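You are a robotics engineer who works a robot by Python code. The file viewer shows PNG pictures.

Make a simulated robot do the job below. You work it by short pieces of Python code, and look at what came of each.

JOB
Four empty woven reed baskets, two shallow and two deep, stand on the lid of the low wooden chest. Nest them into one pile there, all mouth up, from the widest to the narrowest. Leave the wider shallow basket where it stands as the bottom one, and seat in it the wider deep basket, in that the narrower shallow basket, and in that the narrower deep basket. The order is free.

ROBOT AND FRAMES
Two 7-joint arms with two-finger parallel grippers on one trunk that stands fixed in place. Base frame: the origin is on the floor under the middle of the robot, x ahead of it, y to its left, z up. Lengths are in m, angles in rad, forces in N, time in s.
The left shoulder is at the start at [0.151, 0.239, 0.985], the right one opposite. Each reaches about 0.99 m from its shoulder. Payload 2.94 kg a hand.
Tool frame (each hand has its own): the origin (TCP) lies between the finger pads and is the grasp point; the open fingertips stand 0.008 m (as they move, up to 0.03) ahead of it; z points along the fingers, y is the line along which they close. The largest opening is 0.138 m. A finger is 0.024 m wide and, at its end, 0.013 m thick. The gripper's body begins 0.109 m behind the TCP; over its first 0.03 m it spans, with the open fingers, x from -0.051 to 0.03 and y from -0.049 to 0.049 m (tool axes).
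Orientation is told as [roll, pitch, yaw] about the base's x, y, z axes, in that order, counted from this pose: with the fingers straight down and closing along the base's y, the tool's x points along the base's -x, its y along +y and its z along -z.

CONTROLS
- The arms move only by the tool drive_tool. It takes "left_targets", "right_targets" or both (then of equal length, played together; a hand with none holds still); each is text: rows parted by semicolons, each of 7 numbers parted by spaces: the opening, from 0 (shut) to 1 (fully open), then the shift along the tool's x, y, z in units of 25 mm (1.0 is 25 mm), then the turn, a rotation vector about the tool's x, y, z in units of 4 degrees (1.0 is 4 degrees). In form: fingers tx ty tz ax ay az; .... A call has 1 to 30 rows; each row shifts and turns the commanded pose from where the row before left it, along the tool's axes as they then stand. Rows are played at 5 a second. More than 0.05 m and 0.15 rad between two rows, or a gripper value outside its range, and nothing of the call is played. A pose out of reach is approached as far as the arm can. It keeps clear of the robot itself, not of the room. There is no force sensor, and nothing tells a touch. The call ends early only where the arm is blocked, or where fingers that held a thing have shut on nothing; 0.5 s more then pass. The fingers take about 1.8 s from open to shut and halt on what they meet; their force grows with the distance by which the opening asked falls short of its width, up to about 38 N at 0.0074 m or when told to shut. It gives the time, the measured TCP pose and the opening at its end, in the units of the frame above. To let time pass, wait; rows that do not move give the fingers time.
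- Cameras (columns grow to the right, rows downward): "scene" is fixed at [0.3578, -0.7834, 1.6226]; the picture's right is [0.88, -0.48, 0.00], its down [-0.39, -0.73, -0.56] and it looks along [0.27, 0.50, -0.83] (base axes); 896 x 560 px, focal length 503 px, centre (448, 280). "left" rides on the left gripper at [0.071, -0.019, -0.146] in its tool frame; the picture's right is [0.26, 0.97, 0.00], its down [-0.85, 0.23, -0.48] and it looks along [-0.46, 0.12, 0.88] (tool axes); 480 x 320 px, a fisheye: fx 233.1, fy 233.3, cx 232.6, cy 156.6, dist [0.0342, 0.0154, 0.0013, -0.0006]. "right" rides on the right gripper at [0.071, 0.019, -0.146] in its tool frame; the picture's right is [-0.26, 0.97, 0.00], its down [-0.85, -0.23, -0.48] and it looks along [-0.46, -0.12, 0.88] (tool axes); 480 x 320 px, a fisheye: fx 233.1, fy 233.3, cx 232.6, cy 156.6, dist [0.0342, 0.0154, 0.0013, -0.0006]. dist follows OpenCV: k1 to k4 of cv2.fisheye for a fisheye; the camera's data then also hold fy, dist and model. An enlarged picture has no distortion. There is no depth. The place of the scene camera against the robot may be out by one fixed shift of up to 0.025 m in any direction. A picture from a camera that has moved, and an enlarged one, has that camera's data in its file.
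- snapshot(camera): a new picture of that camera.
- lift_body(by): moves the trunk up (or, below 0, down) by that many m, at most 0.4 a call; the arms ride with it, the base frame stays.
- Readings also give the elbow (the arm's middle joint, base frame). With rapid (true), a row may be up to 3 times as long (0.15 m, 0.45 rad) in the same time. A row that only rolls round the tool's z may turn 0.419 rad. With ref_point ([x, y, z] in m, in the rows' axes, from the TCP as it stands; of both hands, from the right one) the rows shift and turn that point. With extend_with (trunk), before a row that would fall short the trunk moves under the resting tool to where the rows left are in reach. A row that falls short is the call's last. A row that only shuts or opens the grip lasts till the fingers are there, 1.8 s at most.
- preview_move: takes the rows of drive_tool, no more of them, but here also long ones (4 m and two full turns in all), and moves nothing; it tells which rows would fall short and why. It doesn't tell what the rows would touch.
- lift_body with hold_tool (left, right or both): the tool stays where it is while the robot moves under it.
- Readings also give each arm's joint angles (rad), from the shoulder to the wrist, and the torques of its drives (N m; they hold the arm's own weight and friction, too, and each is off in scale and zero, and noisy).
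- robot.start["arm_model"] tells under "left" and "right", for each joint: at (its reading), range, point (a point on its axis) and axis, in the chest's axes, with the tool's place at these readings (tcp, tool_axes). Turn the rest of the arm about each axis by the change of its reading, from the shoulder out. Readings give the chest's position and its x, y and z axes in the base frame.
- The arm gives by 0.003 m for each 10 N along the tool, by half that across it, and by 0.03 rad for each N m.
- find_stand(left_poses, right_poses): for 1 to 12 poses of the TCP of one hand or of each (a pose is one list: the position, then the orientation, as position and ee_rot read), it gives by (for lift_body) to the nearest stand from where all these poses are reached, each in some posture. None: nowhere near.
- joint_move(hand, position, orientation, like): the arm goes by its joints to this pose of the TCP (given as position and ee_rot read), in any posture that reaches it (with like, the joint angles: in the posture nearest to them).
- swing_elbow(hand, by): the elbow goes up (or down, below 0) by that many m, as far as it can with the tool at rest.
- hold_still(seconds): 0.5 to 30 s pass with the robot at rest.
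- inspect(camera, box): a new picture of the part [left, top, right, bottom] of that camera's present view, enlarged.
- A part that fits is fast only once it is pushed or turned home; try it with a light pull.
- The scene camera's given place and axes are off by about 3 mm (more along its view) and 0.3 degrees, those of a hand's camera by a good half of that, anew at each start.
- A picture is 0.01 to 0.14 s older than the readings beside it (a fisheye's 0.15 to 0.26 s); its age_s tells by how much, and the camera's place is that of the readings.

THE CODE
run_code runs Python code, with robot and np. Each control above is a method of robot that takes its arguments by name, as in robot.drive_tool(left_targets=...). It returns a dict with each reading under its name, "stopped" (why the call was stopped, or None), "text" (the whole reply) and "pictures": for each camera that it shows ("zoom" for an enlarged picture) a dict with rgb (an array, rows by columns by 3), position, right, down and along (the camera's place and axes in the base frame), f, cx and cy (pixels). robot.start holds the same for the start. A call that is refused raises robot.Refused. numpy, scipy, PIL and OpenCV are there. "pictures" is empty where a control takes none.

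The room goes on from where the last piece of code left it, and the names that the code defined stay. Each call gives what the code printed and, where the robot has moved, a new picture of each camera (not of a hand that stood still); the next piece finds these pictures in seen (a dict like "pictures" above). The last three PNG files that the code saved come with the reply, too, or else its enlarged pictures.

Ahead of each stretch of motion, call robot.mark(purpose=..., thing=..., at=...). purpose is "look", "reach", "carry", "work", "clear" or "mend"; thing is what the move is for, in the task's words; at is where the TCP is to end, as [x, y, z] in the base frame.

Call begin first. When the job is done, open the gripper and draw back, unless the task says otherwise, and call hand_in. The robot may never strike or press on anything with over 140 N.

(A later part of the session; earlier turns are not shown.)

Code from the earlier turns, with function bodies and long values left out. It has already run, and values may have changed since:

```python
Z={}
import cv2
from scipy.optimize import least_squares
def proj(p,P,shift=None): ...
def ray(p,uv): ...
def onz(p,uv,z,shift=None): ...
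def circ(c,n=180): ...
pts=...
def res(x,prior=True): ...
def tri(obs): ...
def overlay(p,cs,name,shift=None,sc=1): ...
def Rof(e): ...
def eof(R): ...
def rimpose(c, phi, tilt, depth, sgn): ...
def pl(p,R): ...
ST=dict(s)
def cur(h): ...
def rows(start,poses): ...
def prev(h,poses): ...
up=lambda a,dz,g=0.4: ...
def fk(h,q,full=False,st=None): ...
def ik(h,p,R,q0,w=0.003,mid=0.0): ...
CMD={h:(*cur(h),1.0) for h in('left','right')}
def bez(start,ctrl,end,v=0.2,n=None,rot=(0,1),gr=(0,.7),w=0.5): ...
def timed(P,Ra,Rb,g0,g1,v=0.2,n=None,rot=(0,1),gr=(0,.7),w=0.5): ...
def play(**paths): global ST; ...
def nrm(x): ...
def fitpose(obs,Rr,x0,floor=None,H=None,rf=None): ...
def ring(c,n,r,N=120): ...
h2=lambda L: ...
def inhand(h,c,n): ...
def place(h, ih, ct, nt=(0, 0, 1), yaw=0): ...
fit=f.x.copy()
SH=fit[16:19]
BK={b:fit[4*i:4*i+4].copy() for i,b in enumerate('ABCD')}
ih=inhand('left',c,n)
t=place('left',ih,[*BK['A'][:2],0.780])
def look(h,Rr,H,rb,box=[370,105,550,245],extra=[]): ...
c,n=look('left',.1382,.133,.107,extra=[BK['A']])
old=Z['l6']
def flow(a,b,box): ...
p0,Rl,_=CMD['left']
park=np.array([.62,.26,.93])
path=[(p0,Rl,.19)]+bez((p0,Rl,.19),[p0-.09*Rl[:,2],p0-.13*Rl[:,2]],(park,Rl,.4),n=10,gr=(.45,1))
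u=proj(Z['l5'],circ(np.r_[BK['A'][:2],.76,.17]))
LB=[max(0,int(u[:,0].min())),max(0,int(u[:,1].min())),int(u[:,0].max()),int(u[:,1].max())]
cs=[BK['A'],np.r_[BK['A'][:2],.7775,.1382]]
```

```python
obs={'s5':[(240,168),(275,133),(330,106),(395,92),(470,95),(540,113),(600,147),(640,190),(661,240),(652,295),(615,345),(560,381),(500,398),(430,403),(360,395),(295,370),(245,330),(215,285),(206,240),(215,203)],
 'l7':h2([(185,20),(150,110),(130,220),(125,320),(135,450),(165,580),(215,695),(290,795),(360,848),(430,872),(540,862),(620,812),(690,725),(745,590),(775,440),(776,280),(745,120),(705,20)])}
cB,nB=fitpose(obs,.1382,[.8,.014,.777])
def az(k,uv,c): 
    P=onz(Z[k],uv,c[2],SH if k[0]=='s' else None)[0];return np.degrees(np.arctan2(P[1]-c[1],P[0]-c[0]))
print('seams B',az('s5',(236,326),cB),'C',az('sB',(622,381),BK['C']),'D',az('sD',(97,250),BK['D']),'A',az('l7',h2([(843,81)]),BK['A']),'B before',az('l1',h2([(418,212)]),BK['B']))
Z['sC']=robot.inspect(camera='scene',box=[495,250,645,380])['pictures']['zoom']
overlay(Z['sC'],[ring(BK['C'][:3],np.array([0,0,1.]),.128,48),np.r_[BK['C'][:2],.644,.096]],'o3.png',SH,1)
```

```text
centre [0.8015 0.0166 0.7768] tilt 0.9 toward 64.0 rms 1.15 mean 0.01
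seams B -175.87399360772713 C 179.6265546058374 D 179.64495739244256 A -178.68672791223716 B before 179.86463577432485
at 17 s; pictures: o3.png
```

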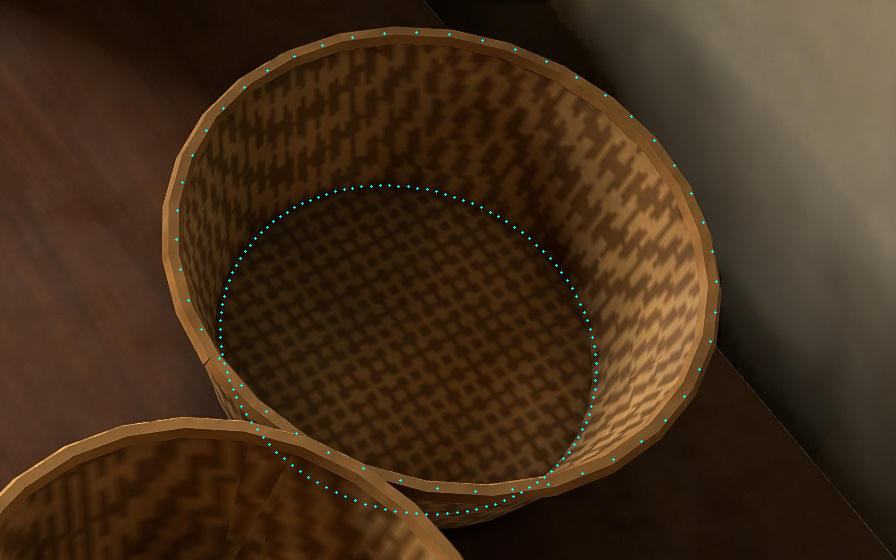

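```python
print('cabinet foot',onz(Z['r0'],[(108,135),(158,95),(0,235)],0))
gC=rimpose(BK['C'],172.5,22,.022,1)
preC=(gC[0]-0.10*gC[1][:,2],gC[1])
q0=np.array(ST['right_joint angles'])
q1,e=ik('right',*preC,np.array([1.4,1.58,-.95,1.98,1.56,-1.43,-.59]));print(q1.round(2),e)
for t in np.linspace(0,1,9):
    p,Q,P=fk('right',q0+(q1-q0)*t,True);print(p.round(3),eof(Q).round(2),P[3].round(3),P[5].round(3))
q=q1
for p2 in (176.5,206.5,221.5):
  b=rimpose(np.r_[cB[:2],.80,.128],p2,32,.022,1);q=q1
  for pp in (up(gC,0),up(gC,.2),up(b,.14),up(b,0)):
    q,e=ik('right',pp[0],pp[1],q);print(p2,q.round(2),round(e,4),fk('right',q,True)[2][3].round(3))
```

```text
cabinet foot [[ 0.59678696 -1.34077379  0.        ]
 [ 0.47893085 -0.95649948  0.        ]
 [ 1.20402049 -3.49029263  0.        ]]
[ 1.39  1.73 -0.91  2.19  1.5  -1.34 -0.55] 1.7253632374554294e-05
[ 0.396 -0.54   0.995] [ 0. -0.  0.] [ 0.082 -0.602  1.091] [ 0.396 -0.54   1.252]
[ 0.427 -0.539  0.953] [ 0.03 -0.05  0.13] [ 0.096 -0.611  1.06 ] [ 0.416 -0.548  1.21 ]
[ 0.463 -0.528  0.916] [ 0.03 -0.1   0.29] [ 0.118 -0.617  1.035] [ 0.442 -0.542  1.171]
[ 0.502 -0.509  0.885] [ 0.   -0.14  0.47] [ 0.146 -0.619  1.018] [ 0.471 -0.525  1.139]
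[ 0.54  -0.485  0.862] [-0.06 -0.17  0.66] [ 0.176 -0.618  1.01 ] [ 0.498 -0.5    1.115]
[ 0.576 -0.461  0.846] [-0.13 -0.17  0.86] [ 0.205 -0.613  1.011] [ 0.522 -0.471  1.098]
[ 0.607 -0.438  0.838] [-0.22 -0.14  1.06] [ 0.229 -0.607  1.02 ] [ 0.541 -0.441  1.087]
[ 0.633 -0.42   0.837] [-0.31 -0.08  1.26] [ 0.248 -0.6    1.036] [ 0.553 -0.415  1.081]
[ 0.654 -0.407  0.84 ] [-0.38  0.    1.44] [ 0.26  -0.592  1.055] [ 0.558 -0.395  1.078]
176.5 [ 1.27  1.6  -1.01  2.09  1.3  -1.21 -0.53] 0.0 [ 0.292 -0.588  1.013]
176.5 [ 1.6   1.6  -0.84  1.94  1.6  -1.61 -0.67] 0.0 [ 0.306 -0.573  1.062]
176.5 [ 2.    0.72 -1.09  1.99  1.32 -1.82  0.13] 0.0001 [ 0.509 -0.313  1.072]
176.5 [ 1.8   0.69 -1.26  2.08  1.07 -1.7   0.23] 0.0 [ 0.518 -0.323  0.992]
206.5 [ 1.27  1.6  -1.01  2.09  1.3  -1.21 -0.53] 0.0 [ 0.292 -0.588  1.013]
206.5 [ 1.6   1.6  -0.84  1.94  1.6  -1.61 -0.67] 0.0 [ 0.306 -0.573  1.062]
206.5 [ 1.82  1.01 -0.94  2.11  1.4  -1.54 -0.52] 0.0 [ 0.471 -0.429  1.044]
206.5 [ 1.58  0.99 -1.08  2.21  1.09 -1.4  -0.45] 0.0 [ 0.468 -0.444  0.963]
221.5 [ 1.27  1.6  -1.01  2.09  1.3  -1.21 -0.53] 0.0 [ 0.292 -0.588  1.013]
221.5 [ 1.6   1.6  -0.84  1.94  1.6  -1.61 -0.67] 0.0 [ 0.306 -0.573  1.062]
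221.5 [ 1.74  1.1  -0.87  2.03  1.53 -1.43 -0.93] 0.0 [ 0.452 -0.46   1.032]
221.5 [ 1.5   1.08 -0.98  2.14  1.25 -1.26 -0.88] 0.0 [ 0.444 -0.477  0.957]
at 17 s; pictures: none, as the robot has not moved
```

```python
gC=rimpose(BK['C'],172.5,31,.021,1);gC=(gC[0]-0.003*gC[1][:,1],gC[1])
preC=(gC[0]-0.10*gC[1][:,2]+[0,0,.04],gC[1])
q1,e=ik('right',*preC,np.array([1.4,1.65,-.92,2.1,1.56,-1.4,-.59]));print(q1.round(2),e)
print([fk('right',q0+(q1-q0)*t)[0].round(3) for t in np.linspace(0,1,7)])
robot.mark(purpose='reach',thing='narrower shallow basket',at=gC[0].tolist())
r=robot.joint_move(hand='right',position=preC[0].tolist(),orientation=eof(preC[1]).tolist(),like=q1.tolist());ST.update(r);print(r['text'])
CMD['right']=(*preC,1.0)
Z['r5']=robot.snapshot(camera='right')['pictures']['right']
overlay(Z['r5'],[BK['C'],BK['D']],'o1.png',None,2)
```

```text
[ 1.38  1.85 -0.9   2.32  1.41 -1.23 -0.47] 2.866704819321808e-05
[array([ 0.396, -0.54 ,  0.995]), array([ 0.447, -0.526,  0.941]), array([ 0.502, -0.499,  0.902]), array([ 0.551, -0.467,  0.879]), array([ 0.592, -0.439,  0.869]), array([ 0.622, -0.419,  0.87 ]), array([ 0.641, -0.405,  0.875])]
time: 23.6
left_position: [0.6182, 0.2631, 0.9292]
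left_ee_rot: [-0.55, 0.068, 0.775]
left_grip_width: 0.0553
left_joint angles: [1.737, 1.756, -1.007, 2.208, 2.005, -1.15, 1.724]
left_joint torques: [12.53, 4.8, 11.03, -3.61, -0.79, 0.68, -0.12]
left_elbow: [0.2525, 0.5867, 1.0858]
right_position: [0.6417, -0.4056, 0.8746]
right_ee_rot: [-0.543, 0.0, 1.438]
right_grip_width: 0.1379
right_joint angles: [1.312, 1.85, -0.819, 2.32, 1.415, -1.239, -0.469]
right_joint torques: [12.23, 12.39, 14.75, -4.04, -2.11, 0.44, -0.04]
right_elbow: [0.2178, -0.5985, 1.0754]
trunk travel left (down, up): [-0.136, 0.598]
chest position: [0.1048, 0.001, 0.9638]
chest axes: [[0.9564, 0.0, -0.2922], [0.0, 1.0, 0.0], [0.2922, 0.0, 0.9564]]
at 24 s; pictures: scene, right, o1.png
```

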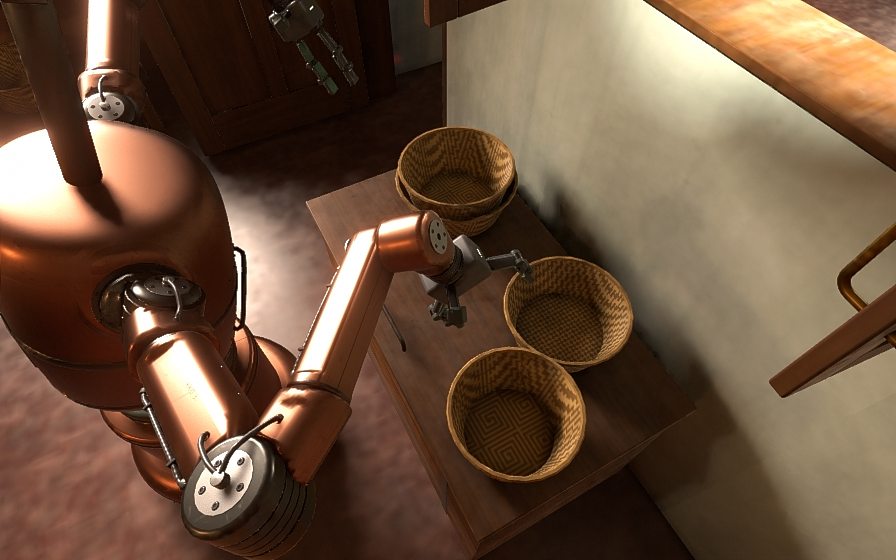

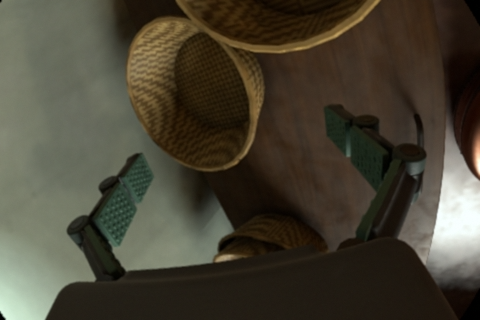

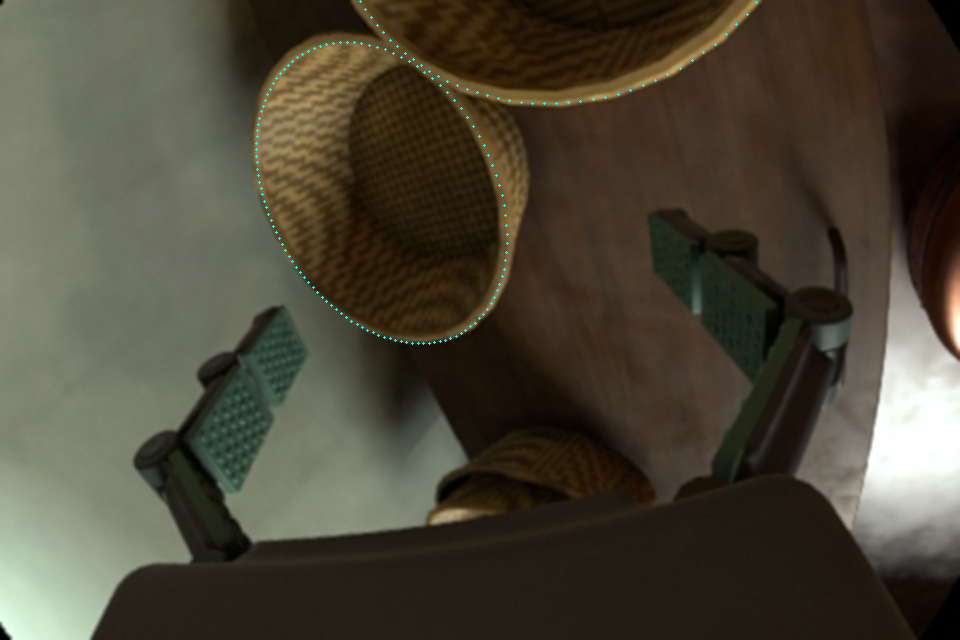

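```python
Z['rC0']=Z['r5']
Z['rC']=robot.inspect(camera='right',box=[120,10,280,180])['pictures']['zoom']
overlay(Z['rC'],[ring(BK['C'][:3],np.array([0,0,1.]),.128,48),BK['D']],'o1.png',None,2)
```

```text
at 24 s; pictures: o1.png
```

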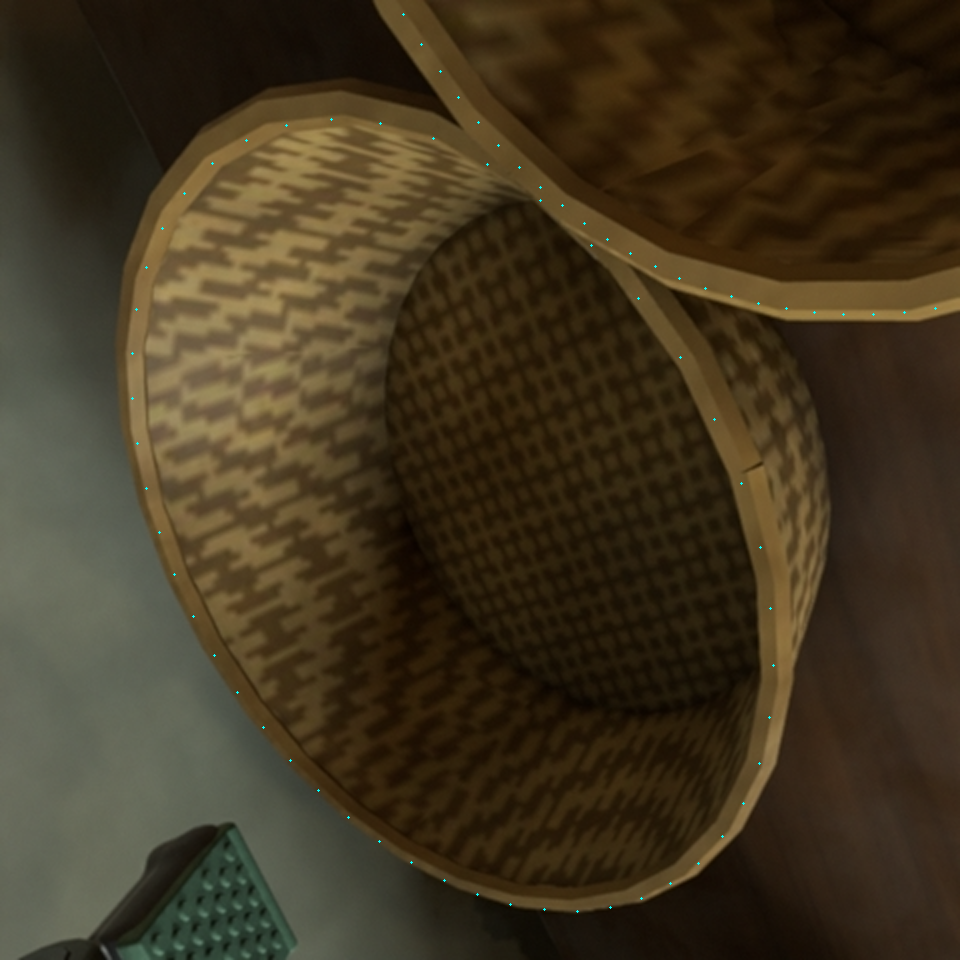

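```python
pts['C']['rC']=h2([(420,118),(340,99),(275,108),(215,146),(170,200),(141,272),(132,360),(142,465),(180,580),(240,690),(320,785),(410,852),(500,890),(590,899),(680,870),(730,820),(762,755),(776,650),(772,560),(752,468),(695,355),(645,290)])
pts['D']['rC']=h2([(412,10),(485,120),(575,205),(670,265),(780,292),(900,292)])
pts['D']['rC0']=h2([(600,93),(670,68),(725,30)])
f=least_squares(res,fit,loss='soft_l1');print(f.x[:16].reshape(4,4).round(4),f.x[16:],np.std(f.fun))
fit=f.x.copy();SH=fit[16:19];BK={b:fit[4*i:4*i+4].copy() for i,b in enumerate('ABCD')}
gC=rimpose(BK['C'],172.5,31,.021,1);gC=(gC[0]-0.003*gC[1][:,1],gC[1]);print(gC[0])
path=bez(CMD['right'],[gC[0]-0.07*gC[1][:,2]],(*gC,0.24),n=11,gr=(0,.6))
r=play(right=path)
Z['r6']=robot.inspect(camera='right',box=[150,50,330,230])['pictures']['zoom']
Z['s5']=robot.inspect(camera='scene',box=[440,250,590,350])['pictures']['zoom']
p,R=cur('right');w=ST['right_grip_width']/2
tips=np.array([[x,y,z] for x in(-.012,.012) for y in(-w,w) for z in (.03,.02,.01,0)])
overlay(Z['r6'],[BK['C'],p+tips@R.T],'o2.png',None,2);overlay(Z['s5'],[BK['C'],p+tips@R.T],'o3.png',SH,1)
```

```text
[[ 0.802   0.0141  0.7348  0.1494]
 [ 0.6199 -0.2288  0.7694  0.1385]
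 [ 0.8204 -0.4313  0.7381  0.1284]
 [ 0.5969 -0.5698  0.7694  0.118 ]] [-0.01513952 -0.00330273  0.0076524 ] 2.0298190563840577
[ 0.69104221 -0.41427409  0.74739331]
right rows 11 t 26.3 stopped None pos [ 0.6919 -0.4147  0.7467] err mm [ 0.9 -0.4 -0.7] deg [ 0.04  0.29 -0.17] grip 0.0334 
 q [1.197, 1.67, -1.038, 2.19, 1.087, -1.072, -0.4] tq [15.03, 13.63, 15.84, -1.33, -2.05, 0.38, 0.07]
at 26 s; pictures: scene, right, o2.png, o3.png
```

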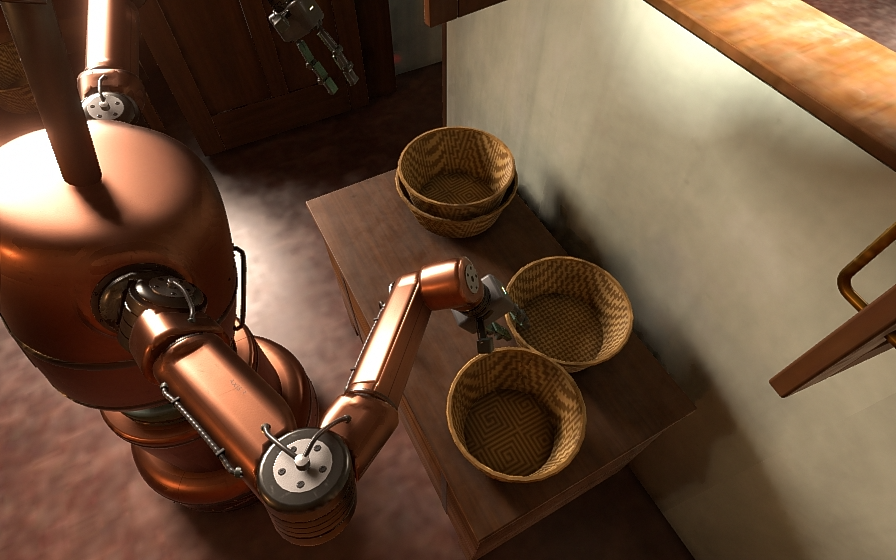

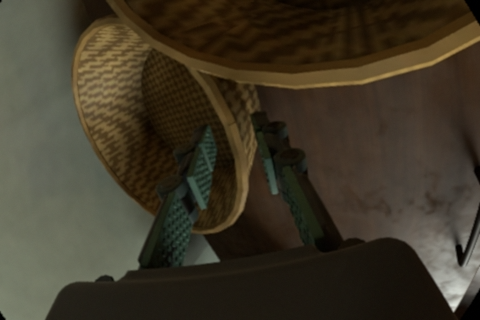

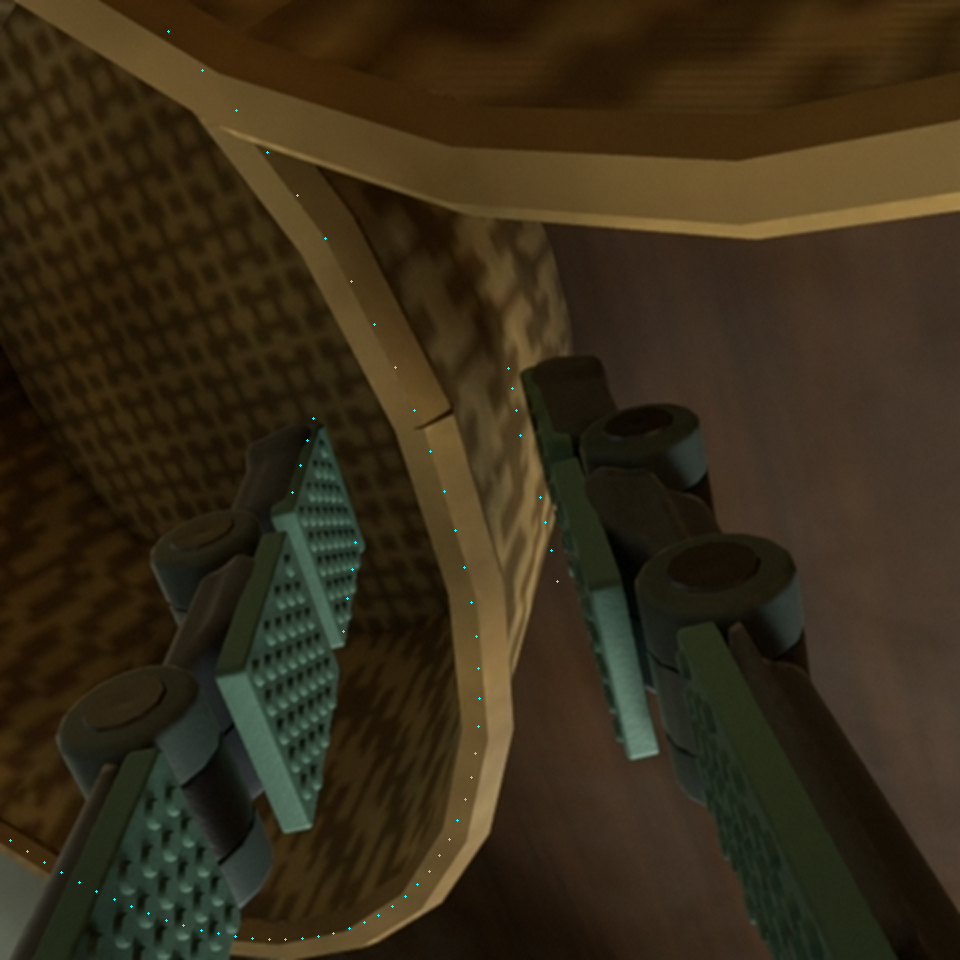

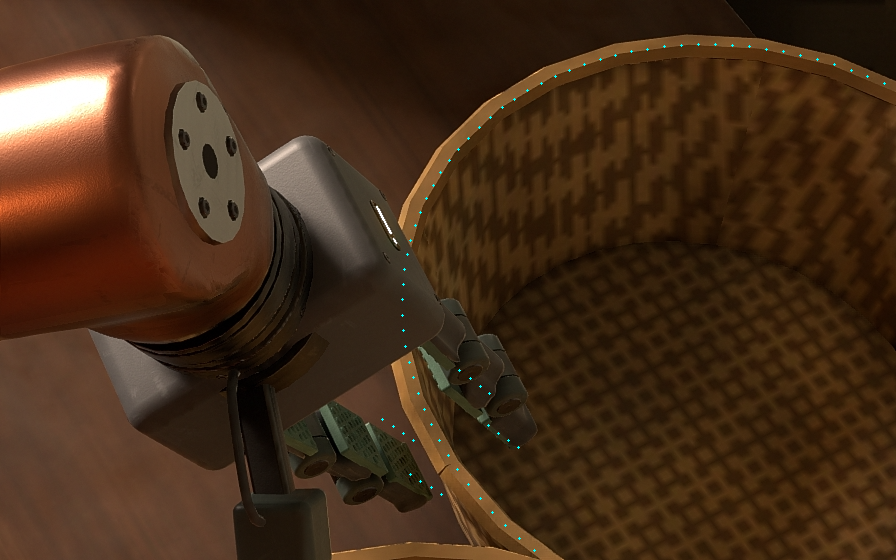

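```python
r=play(right=[(*gC,0.0)])
ih=inhand('right',BK['C'][:3],np.array([0,0,1.]))
pC=rimpose(np.r_[cB[:2],.80,.128],176.5,31,.021,1)
robot.mark(purpose='carry',thing='narrower shallow basket',at=pC[0].tolist())
r=play(right=bez(CMD['right'],[gC[0]+[.006,.012,.03]],(gC[0]+[.008,.03,.085],gC[1],0),n=7))
c,n=look('right',.1284,.10,.10,box=[460,205,660,365])
```

```text
right rows 1 t 28.1 stopped None pos [ 0.6919 -0.4144  0.747 ] err mm [ 0.9 -0.1 -0.4] deg [-0.27  0.15 -0.11] grip 0.0044 
 q [1.197, 1.669, -1.038, 2.194, 1.082, -1.075, -0.398] tq [17.17, 14.83, 17.84, -0.67, -2.26, 0.38, 0.02]
right rows 7 t 30.1 stopped None pos [ 0.699  -0.3849  0.8339] err mm [-0.  -0.6  1.5] deg [0.12 0.04 0.01] grip 0.0044 
 q [1.393, 1.649, -0.981, 2.196, 1.26, -1.258, -0.433] tq [18.03, 11.32, 17.98, -1.99, -2.41, 0.45, 0.05]
expected [ 0.8276 -0.4015  0.8252] [-0.002 -0.007  1.   ]
at 30 s; pictures: scene, right, o1.png, o2.png, o3.png
```

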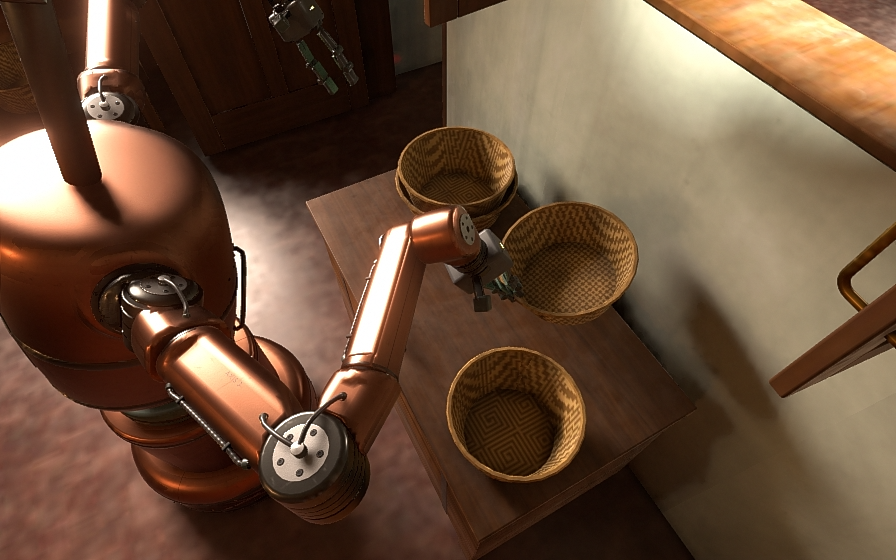

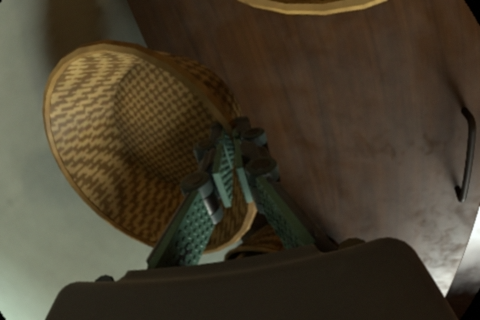

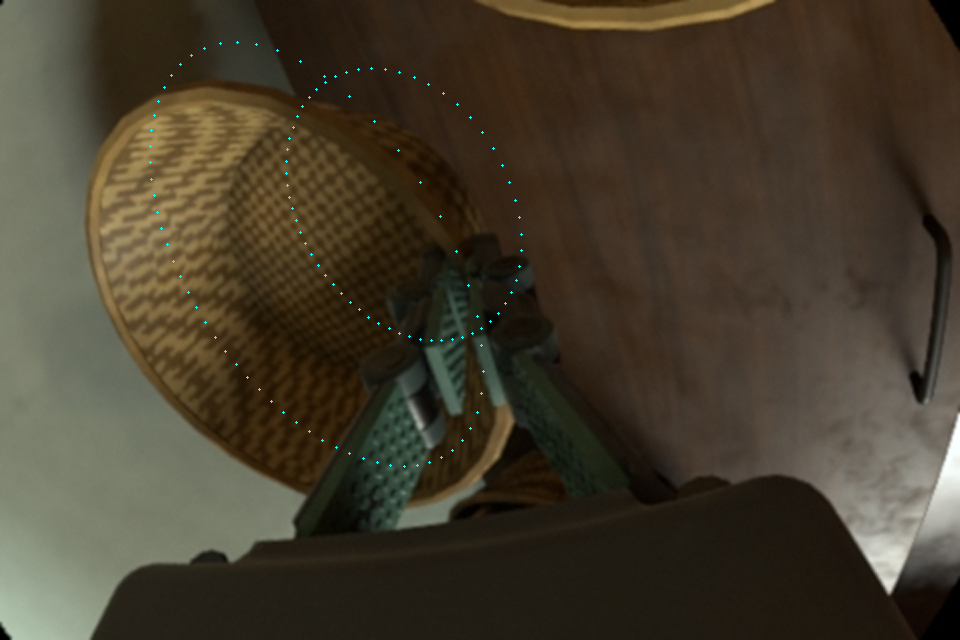

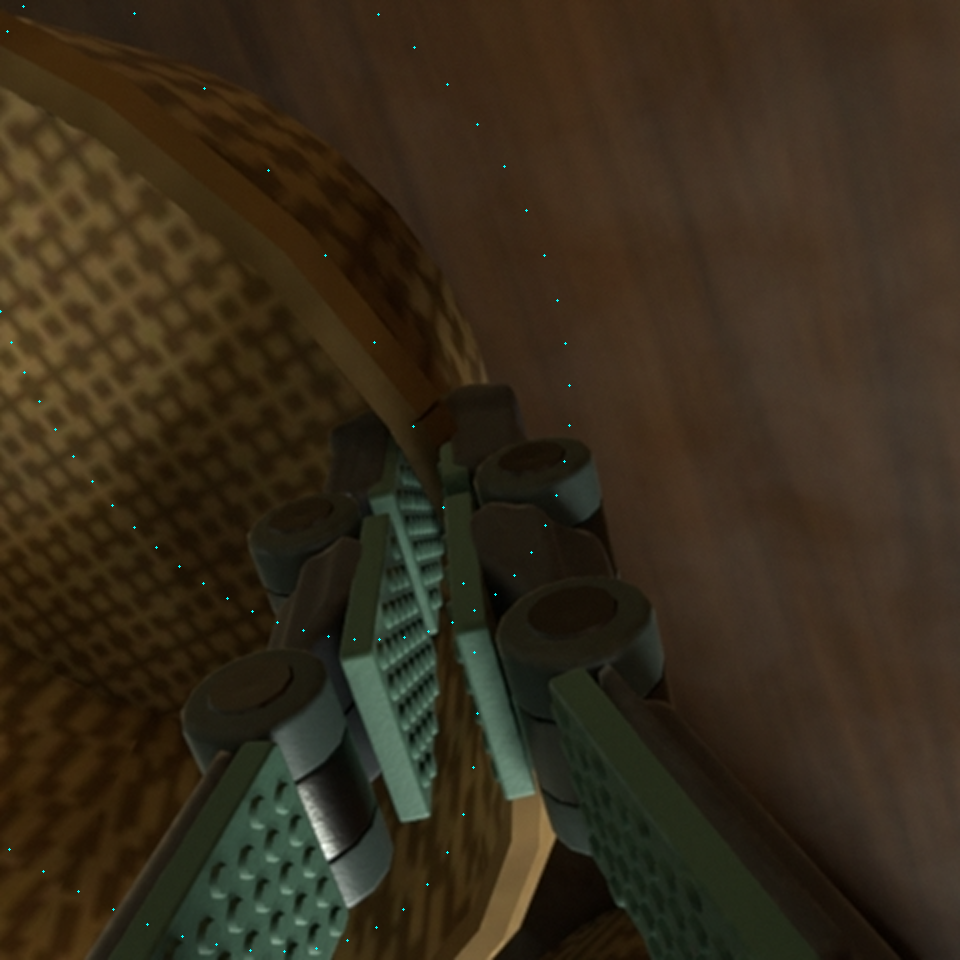

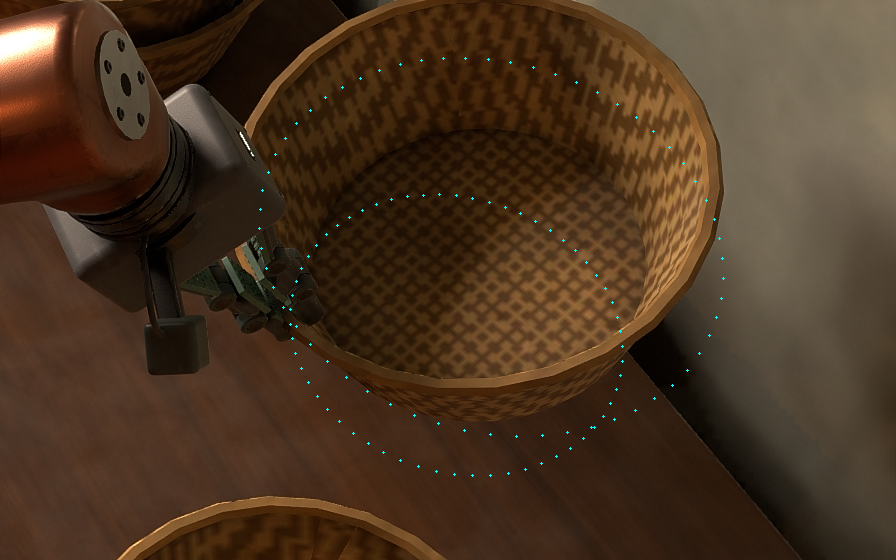

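```python
obs={'s5':[(256,120),(280,80),(320,42),(375,13),(590,15),(645,55),(690,110),(713,170),(708,240),(680,295),(630,340),(570,370),(500,384),(430,384),(370,368),(325,345)],
'r5':h2([(290,106),(250,92),(205,88),(160,98),(120,127),(98,170),(92,225),(105,285),(135,350),(180,405),(230,450),(285,482)]),
'r6':h2([(20,58),(110,108),(220,192),(320,285),(424,417),(528,840),(490,935)])}
c,n=fitpose(obs,.1284,c)
p,R=cur('right');T=(ring(c,n,.1284,720)-p)@R;print('rim in tool',T[np.argmin(np.linalg.norm(T,axis=1))],(c-p)@R,n@R)
d=ray(Z['r6'],h2([(424,417)]))[0];e=Z['r6']['position'];seam=e+d*((c-e)@n)/(d@n);ex=-(seam-c)/np.linalg.norm(seam-c);ey=np.cross(n,ex)
y=R[:,1];print('pad normal in basket: az',np.degrees(np.arctan2(y@ey,y@ex)),'wall angle',np.degrees(np.arcsin(-y@n)),'grip az',np.degrees(np.arctan2((p-c)@ey,(p-c)@ex)))
ih=inhand('right',c,n);exC=ex@R
overlay(Z['s5'],[ring(c,n,.1284,60),ring(c-n*.1,n,.1,60)],'o3.png',SH,1)
```

```text
centre [ 0.8196 -0.3814  0.8554] tilt 13.3 toward 164.0 rms 1.51 mean 0.0
rim in tool [0.0016262  0.00717583 0.00332369] [-0.01919419 -0.11321973  0.04279495] [-0.0362287  -0.30566432 -0.95144985]
pad normal in basket: az 162.15846957623455 wall angle 17.798135149746116 grip az 171.94413125723935
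at 30 s; pictures: o3.png
```

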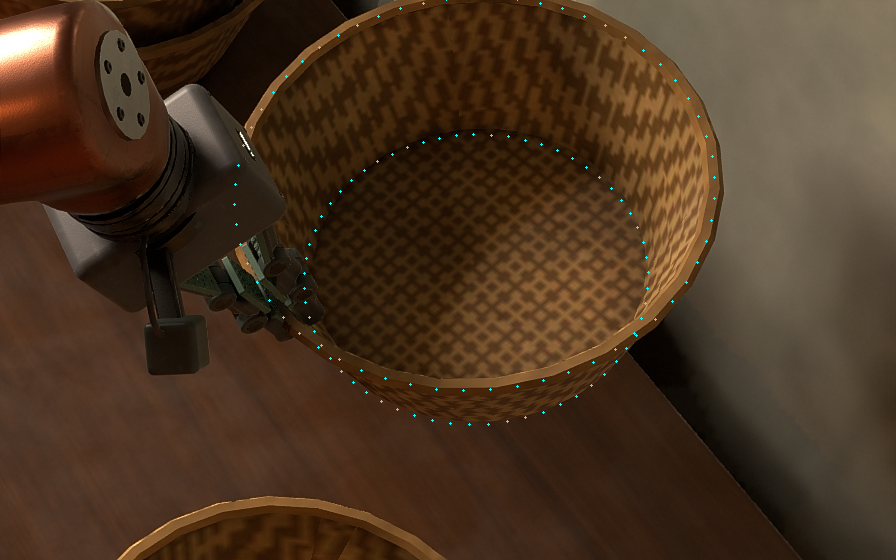

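```python
def place_al(h,ih,ex,ct,azx,nt=(0,0,1)):
    t=place(h,ih,ct,nt);e=t[1]@ex
    return place(h,ih,ct,nt,yaw=azx-np.degrees(np.arctan2(e[1],e[0])))
t=place_al('right',ih,exC,[*cB[:2],0.905],4);print(t[0],eof(t[1]))
p0=CMD['right'][0]
path=bez(CMD['right'],[p0+[0,.04,.10],p0+[0,.15,.13],t[0]+[0,-.04,.05]],(*t,0),v=.2,rot=(0,.6))
for q,Q,g in path:
    cc=q+Q@ih[0];nn=Q@ih[1];b=ring(cc-nn*.1,nn,.1);print(cc.round(3),round(b[:,2].min(),3),round(np.hypot(*(b[:,:2]-cB[:2]).T).min(),3))
tx=robot.preview_move(right_targets=rows(CMD['right'][:2],path+[(t[0]-[0,0,.12],t[1],0)]))['text'];print(tx)
if tx.startswith('every'):
    r=play(right=path)
    c,n=look('right',.1284,.10,.10,box=[360,70,560,240],extra=[np.r_[cB,.1385]])
```

```text
[0.67945028 0.02592899 0.90890795] [-0.31191159 -0.03426543  1.34089146]
[ 0.82  -0.379  0.857] 0.737 0.305
[ 0.82  -0.375  0.867] 0.747 0.3
[ 0.82  -0.366  0.881] 0.763 0.291
[ 0.82  -0.352  0.897] 0.78 0.276
[ 0.82  -0.332  0.913] 0.798 0.255
[ 0.82  -0.305  0.926] 0.813 0.227
[ 0.819 -0.273  0.935] 0.825 0.195
[ 0.817 -0.239  0.94 ] 0.833 0.159
[ 0.815 -0.203  0.942] 0.838 0.122
[ 0.813 -0.166  0.941] 0.841 0.084
[ 0.81  -0.129  0.941] 0.841 0.047
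[ 0.808 -0.094  0.939] 0.839 0.011
[ 0.806 -0.062  0.935] 0.835 0.021
[ 0.804 -0.034  0.929] 0.829 0.049
[ 0.803 -0.011  0.922] 0.822 0.072
[0.802 0.005 0.914] 0.814 0.088
[0.802 0.015 0.907] 0.806 0.098
[0.802 0.017 0.904] 0.803 0.1
every row is in reach
right rows 18 t 34.1 stopped None pos [0.6783 0.0275 0.91  ] err mm [-1.2  1.6  1.1] deg [ 0.18 -0.16  0.29] grip 0.0044 
 q [2.044, 0.709, -1.182, 1.799, 1.55, -1.714, 0.194] tq [26.49, 7.94, 16.98, -3.08, -2.29, -0.03, -0.04]
expected [0.8005 0.0195 0.905 ] [-0.003 -0.001  1.   ]
at 34 s; pictures: scene, right, o1.png, o2.png, o3.png
```

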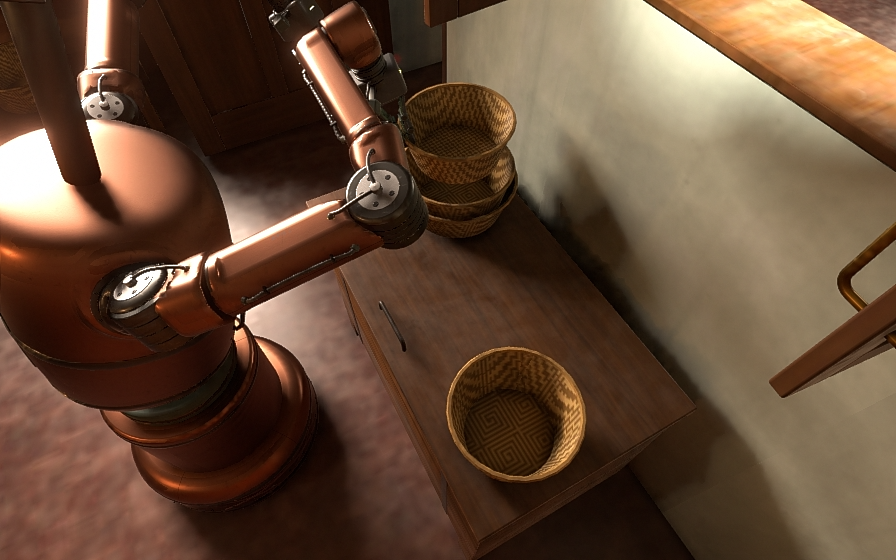

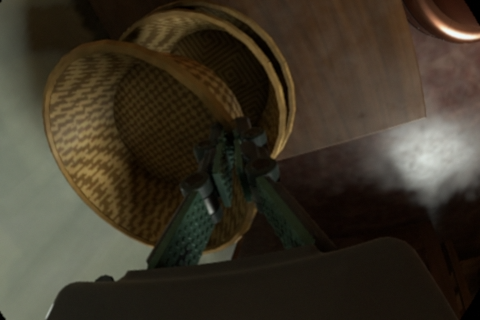

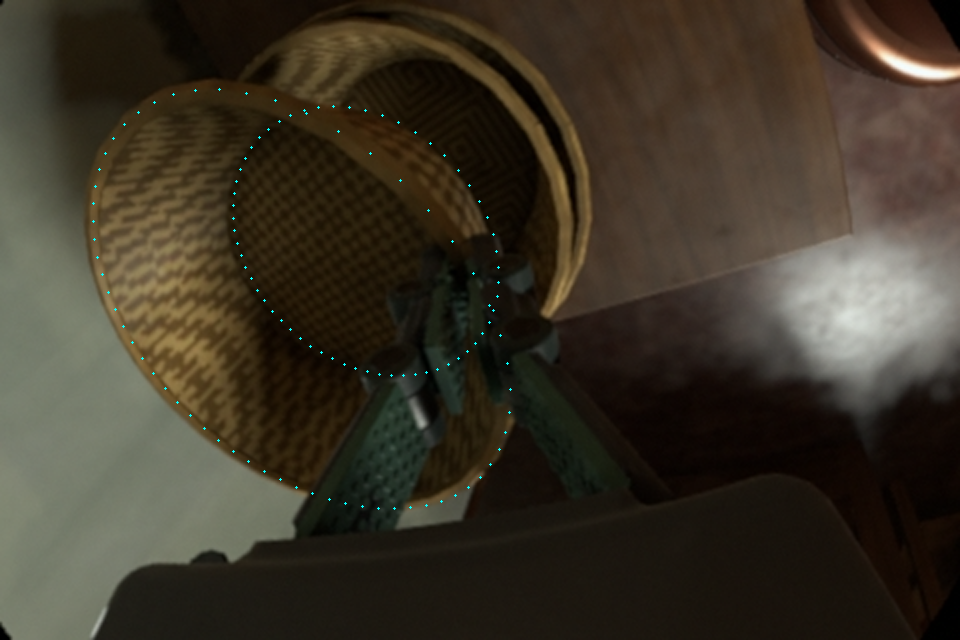

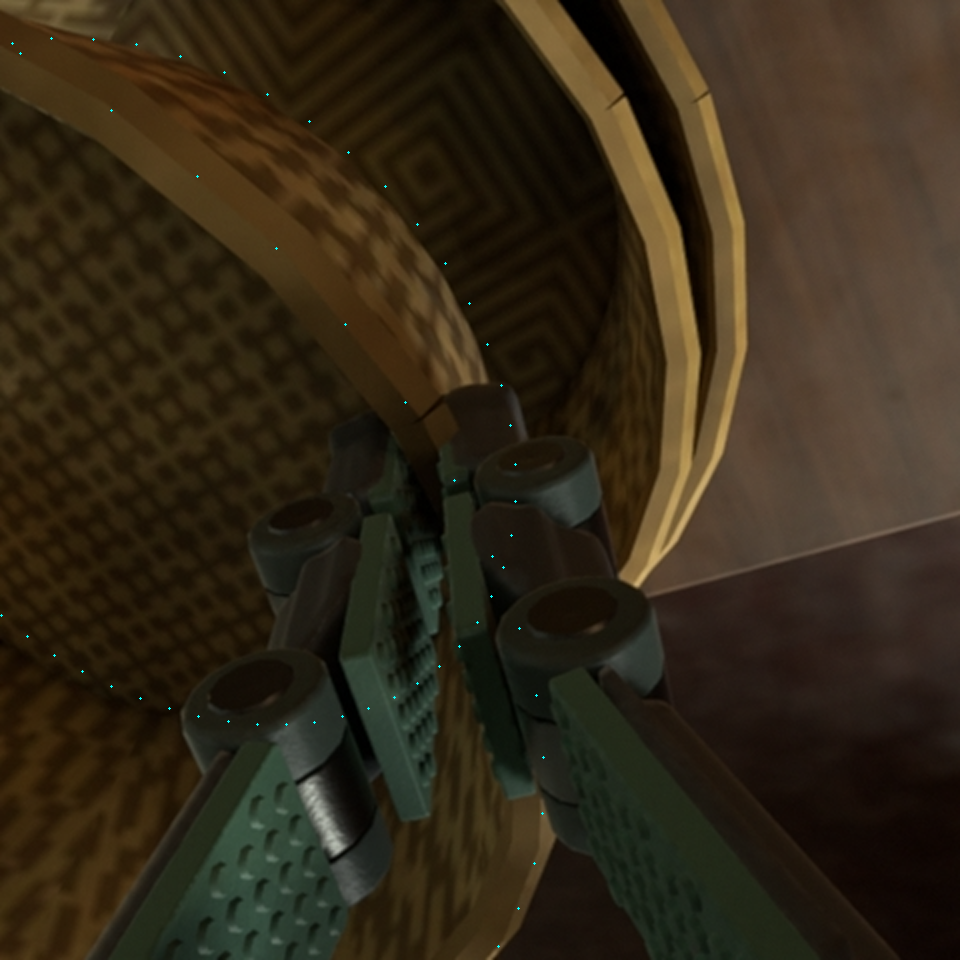

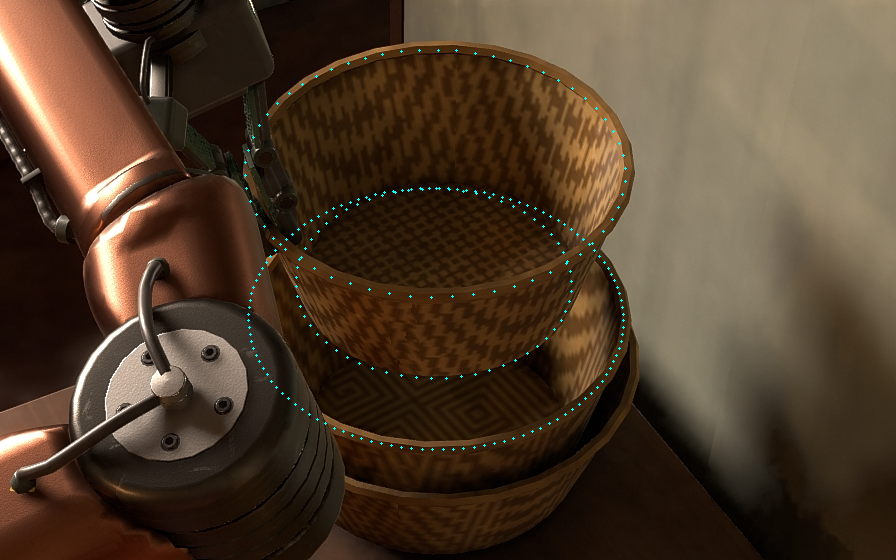

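```python
t=place_al('right',ih,exC,[cB[0]+.003,cB[1]-.001,0.808],4)
r=play(right=bez(CMD['right'],[],(*t,0),n=8))
c,n=look('right',.1284,.10,.10,box=[370,105,550,245],extra=[np.r_[cB,.1385]])
Z['l7']=robot.inspect(camera='left',box=[90,0,230,130])['pictures']['zoom']
overlay(Z['l7'],[ring(c,n,.1284,60),np.r_[cB,.1385]],'o1.png',None,2)
overlay(Z['r6'],[ring(c,n,.1284,60),np.r_[cB,.1385]],'o2.png',None,2)
```

```text
right rows 8 t 36.3 stopped None pos [0.6835 0.0229 0.8129] err mm [-0.   0.8  0.6] deg [ 0.19 -0.06 -0.33] grip 0.0044 
 q [1.916, 0.7, -1.279, 1.868, 1.41, -1.607, 0.248] tq [26.47, 7.7, 17.5, -1.11, -2.38, 0.03, 0.0]
expected [0.8056 0.0135 0.8073] [ 0.002 -0.     1.   ]
at 36 s; pictures: scene, right, o3.png, o1.png, o2.png
```

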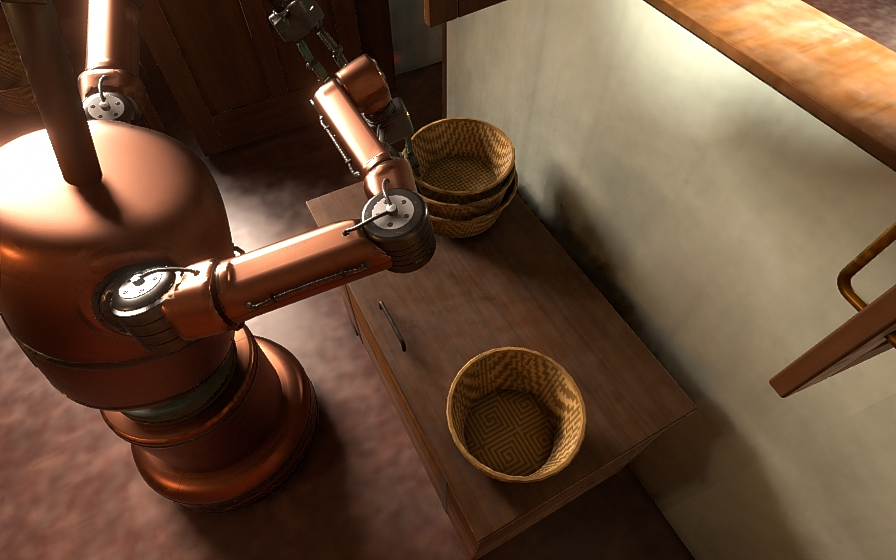

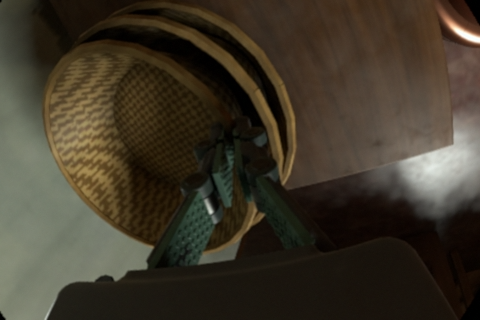

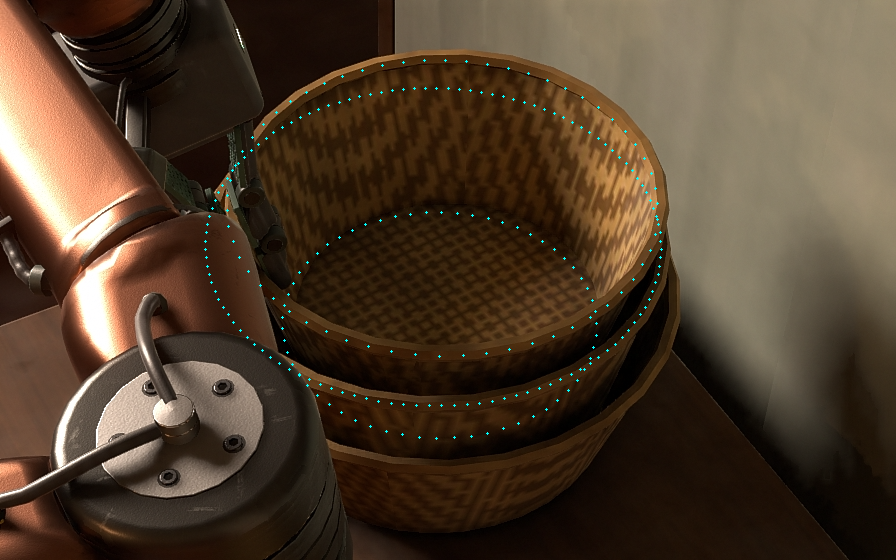

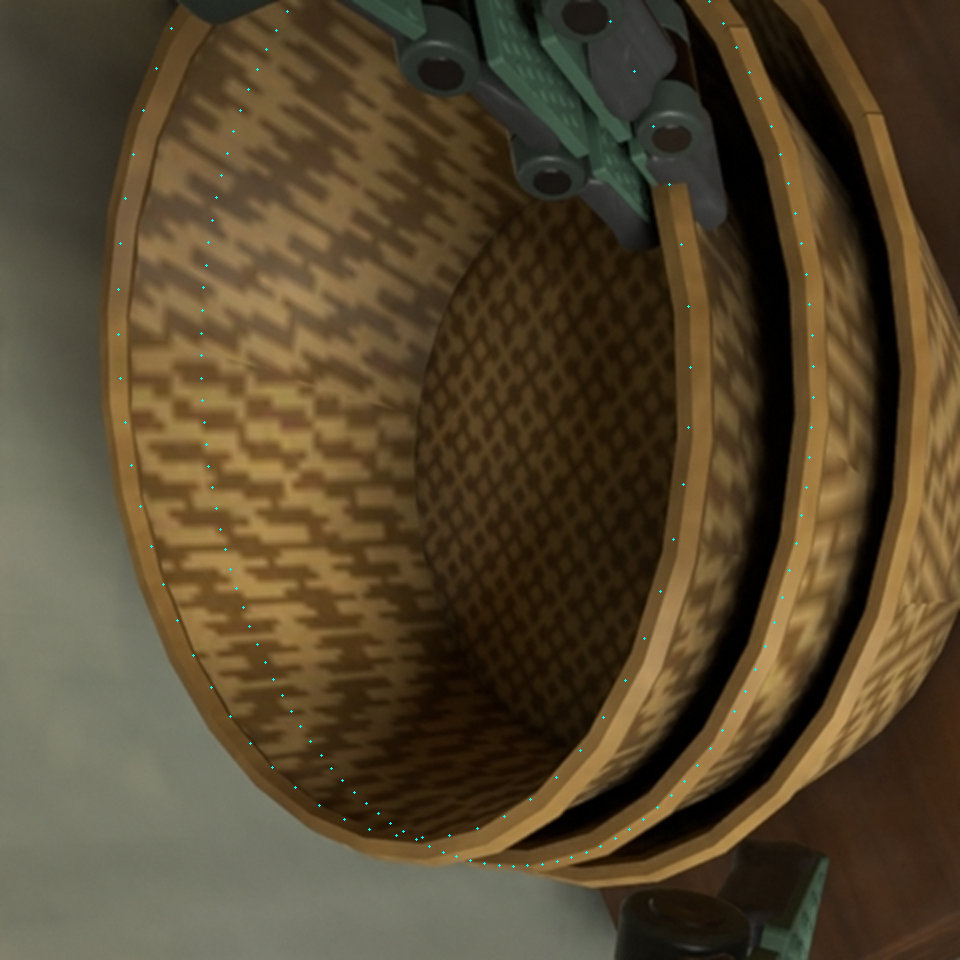

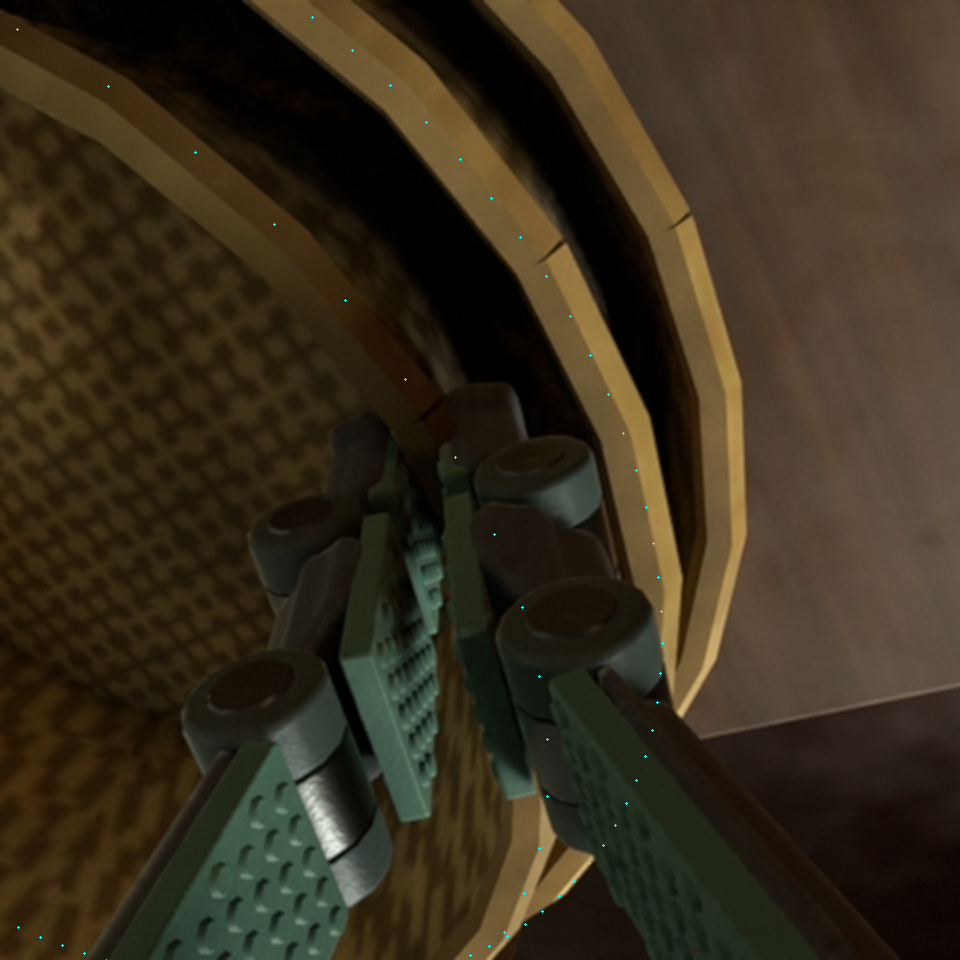

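```python
r=play(right=bez(CMD['right'],[],(CMD['right'][0]+[0,0,-.020],CMD['right'][1],0),n=4))
c,n=look('right',.1284,.10,.10,box=[370,105,550,245],extra=[np.r_[cB,.1385]])
Z['l7']=robot.inspect(camera='left',box=[90,0,230,130])['pictures']['zoom']
overlay(Z['l7'],[ring(c,n,.1284,60),np.r_[cB,.1385]],'o1.png',None,2)
overlay(Z['r6'],[ring(c,n,.1284,60),np.r_[cB,.1385]],'o2.png',None,2)
```

```text
right rows 4 t 37.5 stopped None pos [0.6833 0.0233 0.8008] err mm [-0.2  1.2  8.5] deg [ 0.24 -0.36 -0.46] grip 0.0044 
 q [1.904, 0.7, -1.304, 1.876, 1.389, -1.583, 0.26] tq [21.36, 6.6, 11.14, -1.42, -1.22, 0.63, -0.05]
expected [0.8054 0.0137 0.7958] [-0.003 -0.001  1.   ]
at 38 s; pictures: scene, right, o3.png, o1.png, o2.png
```

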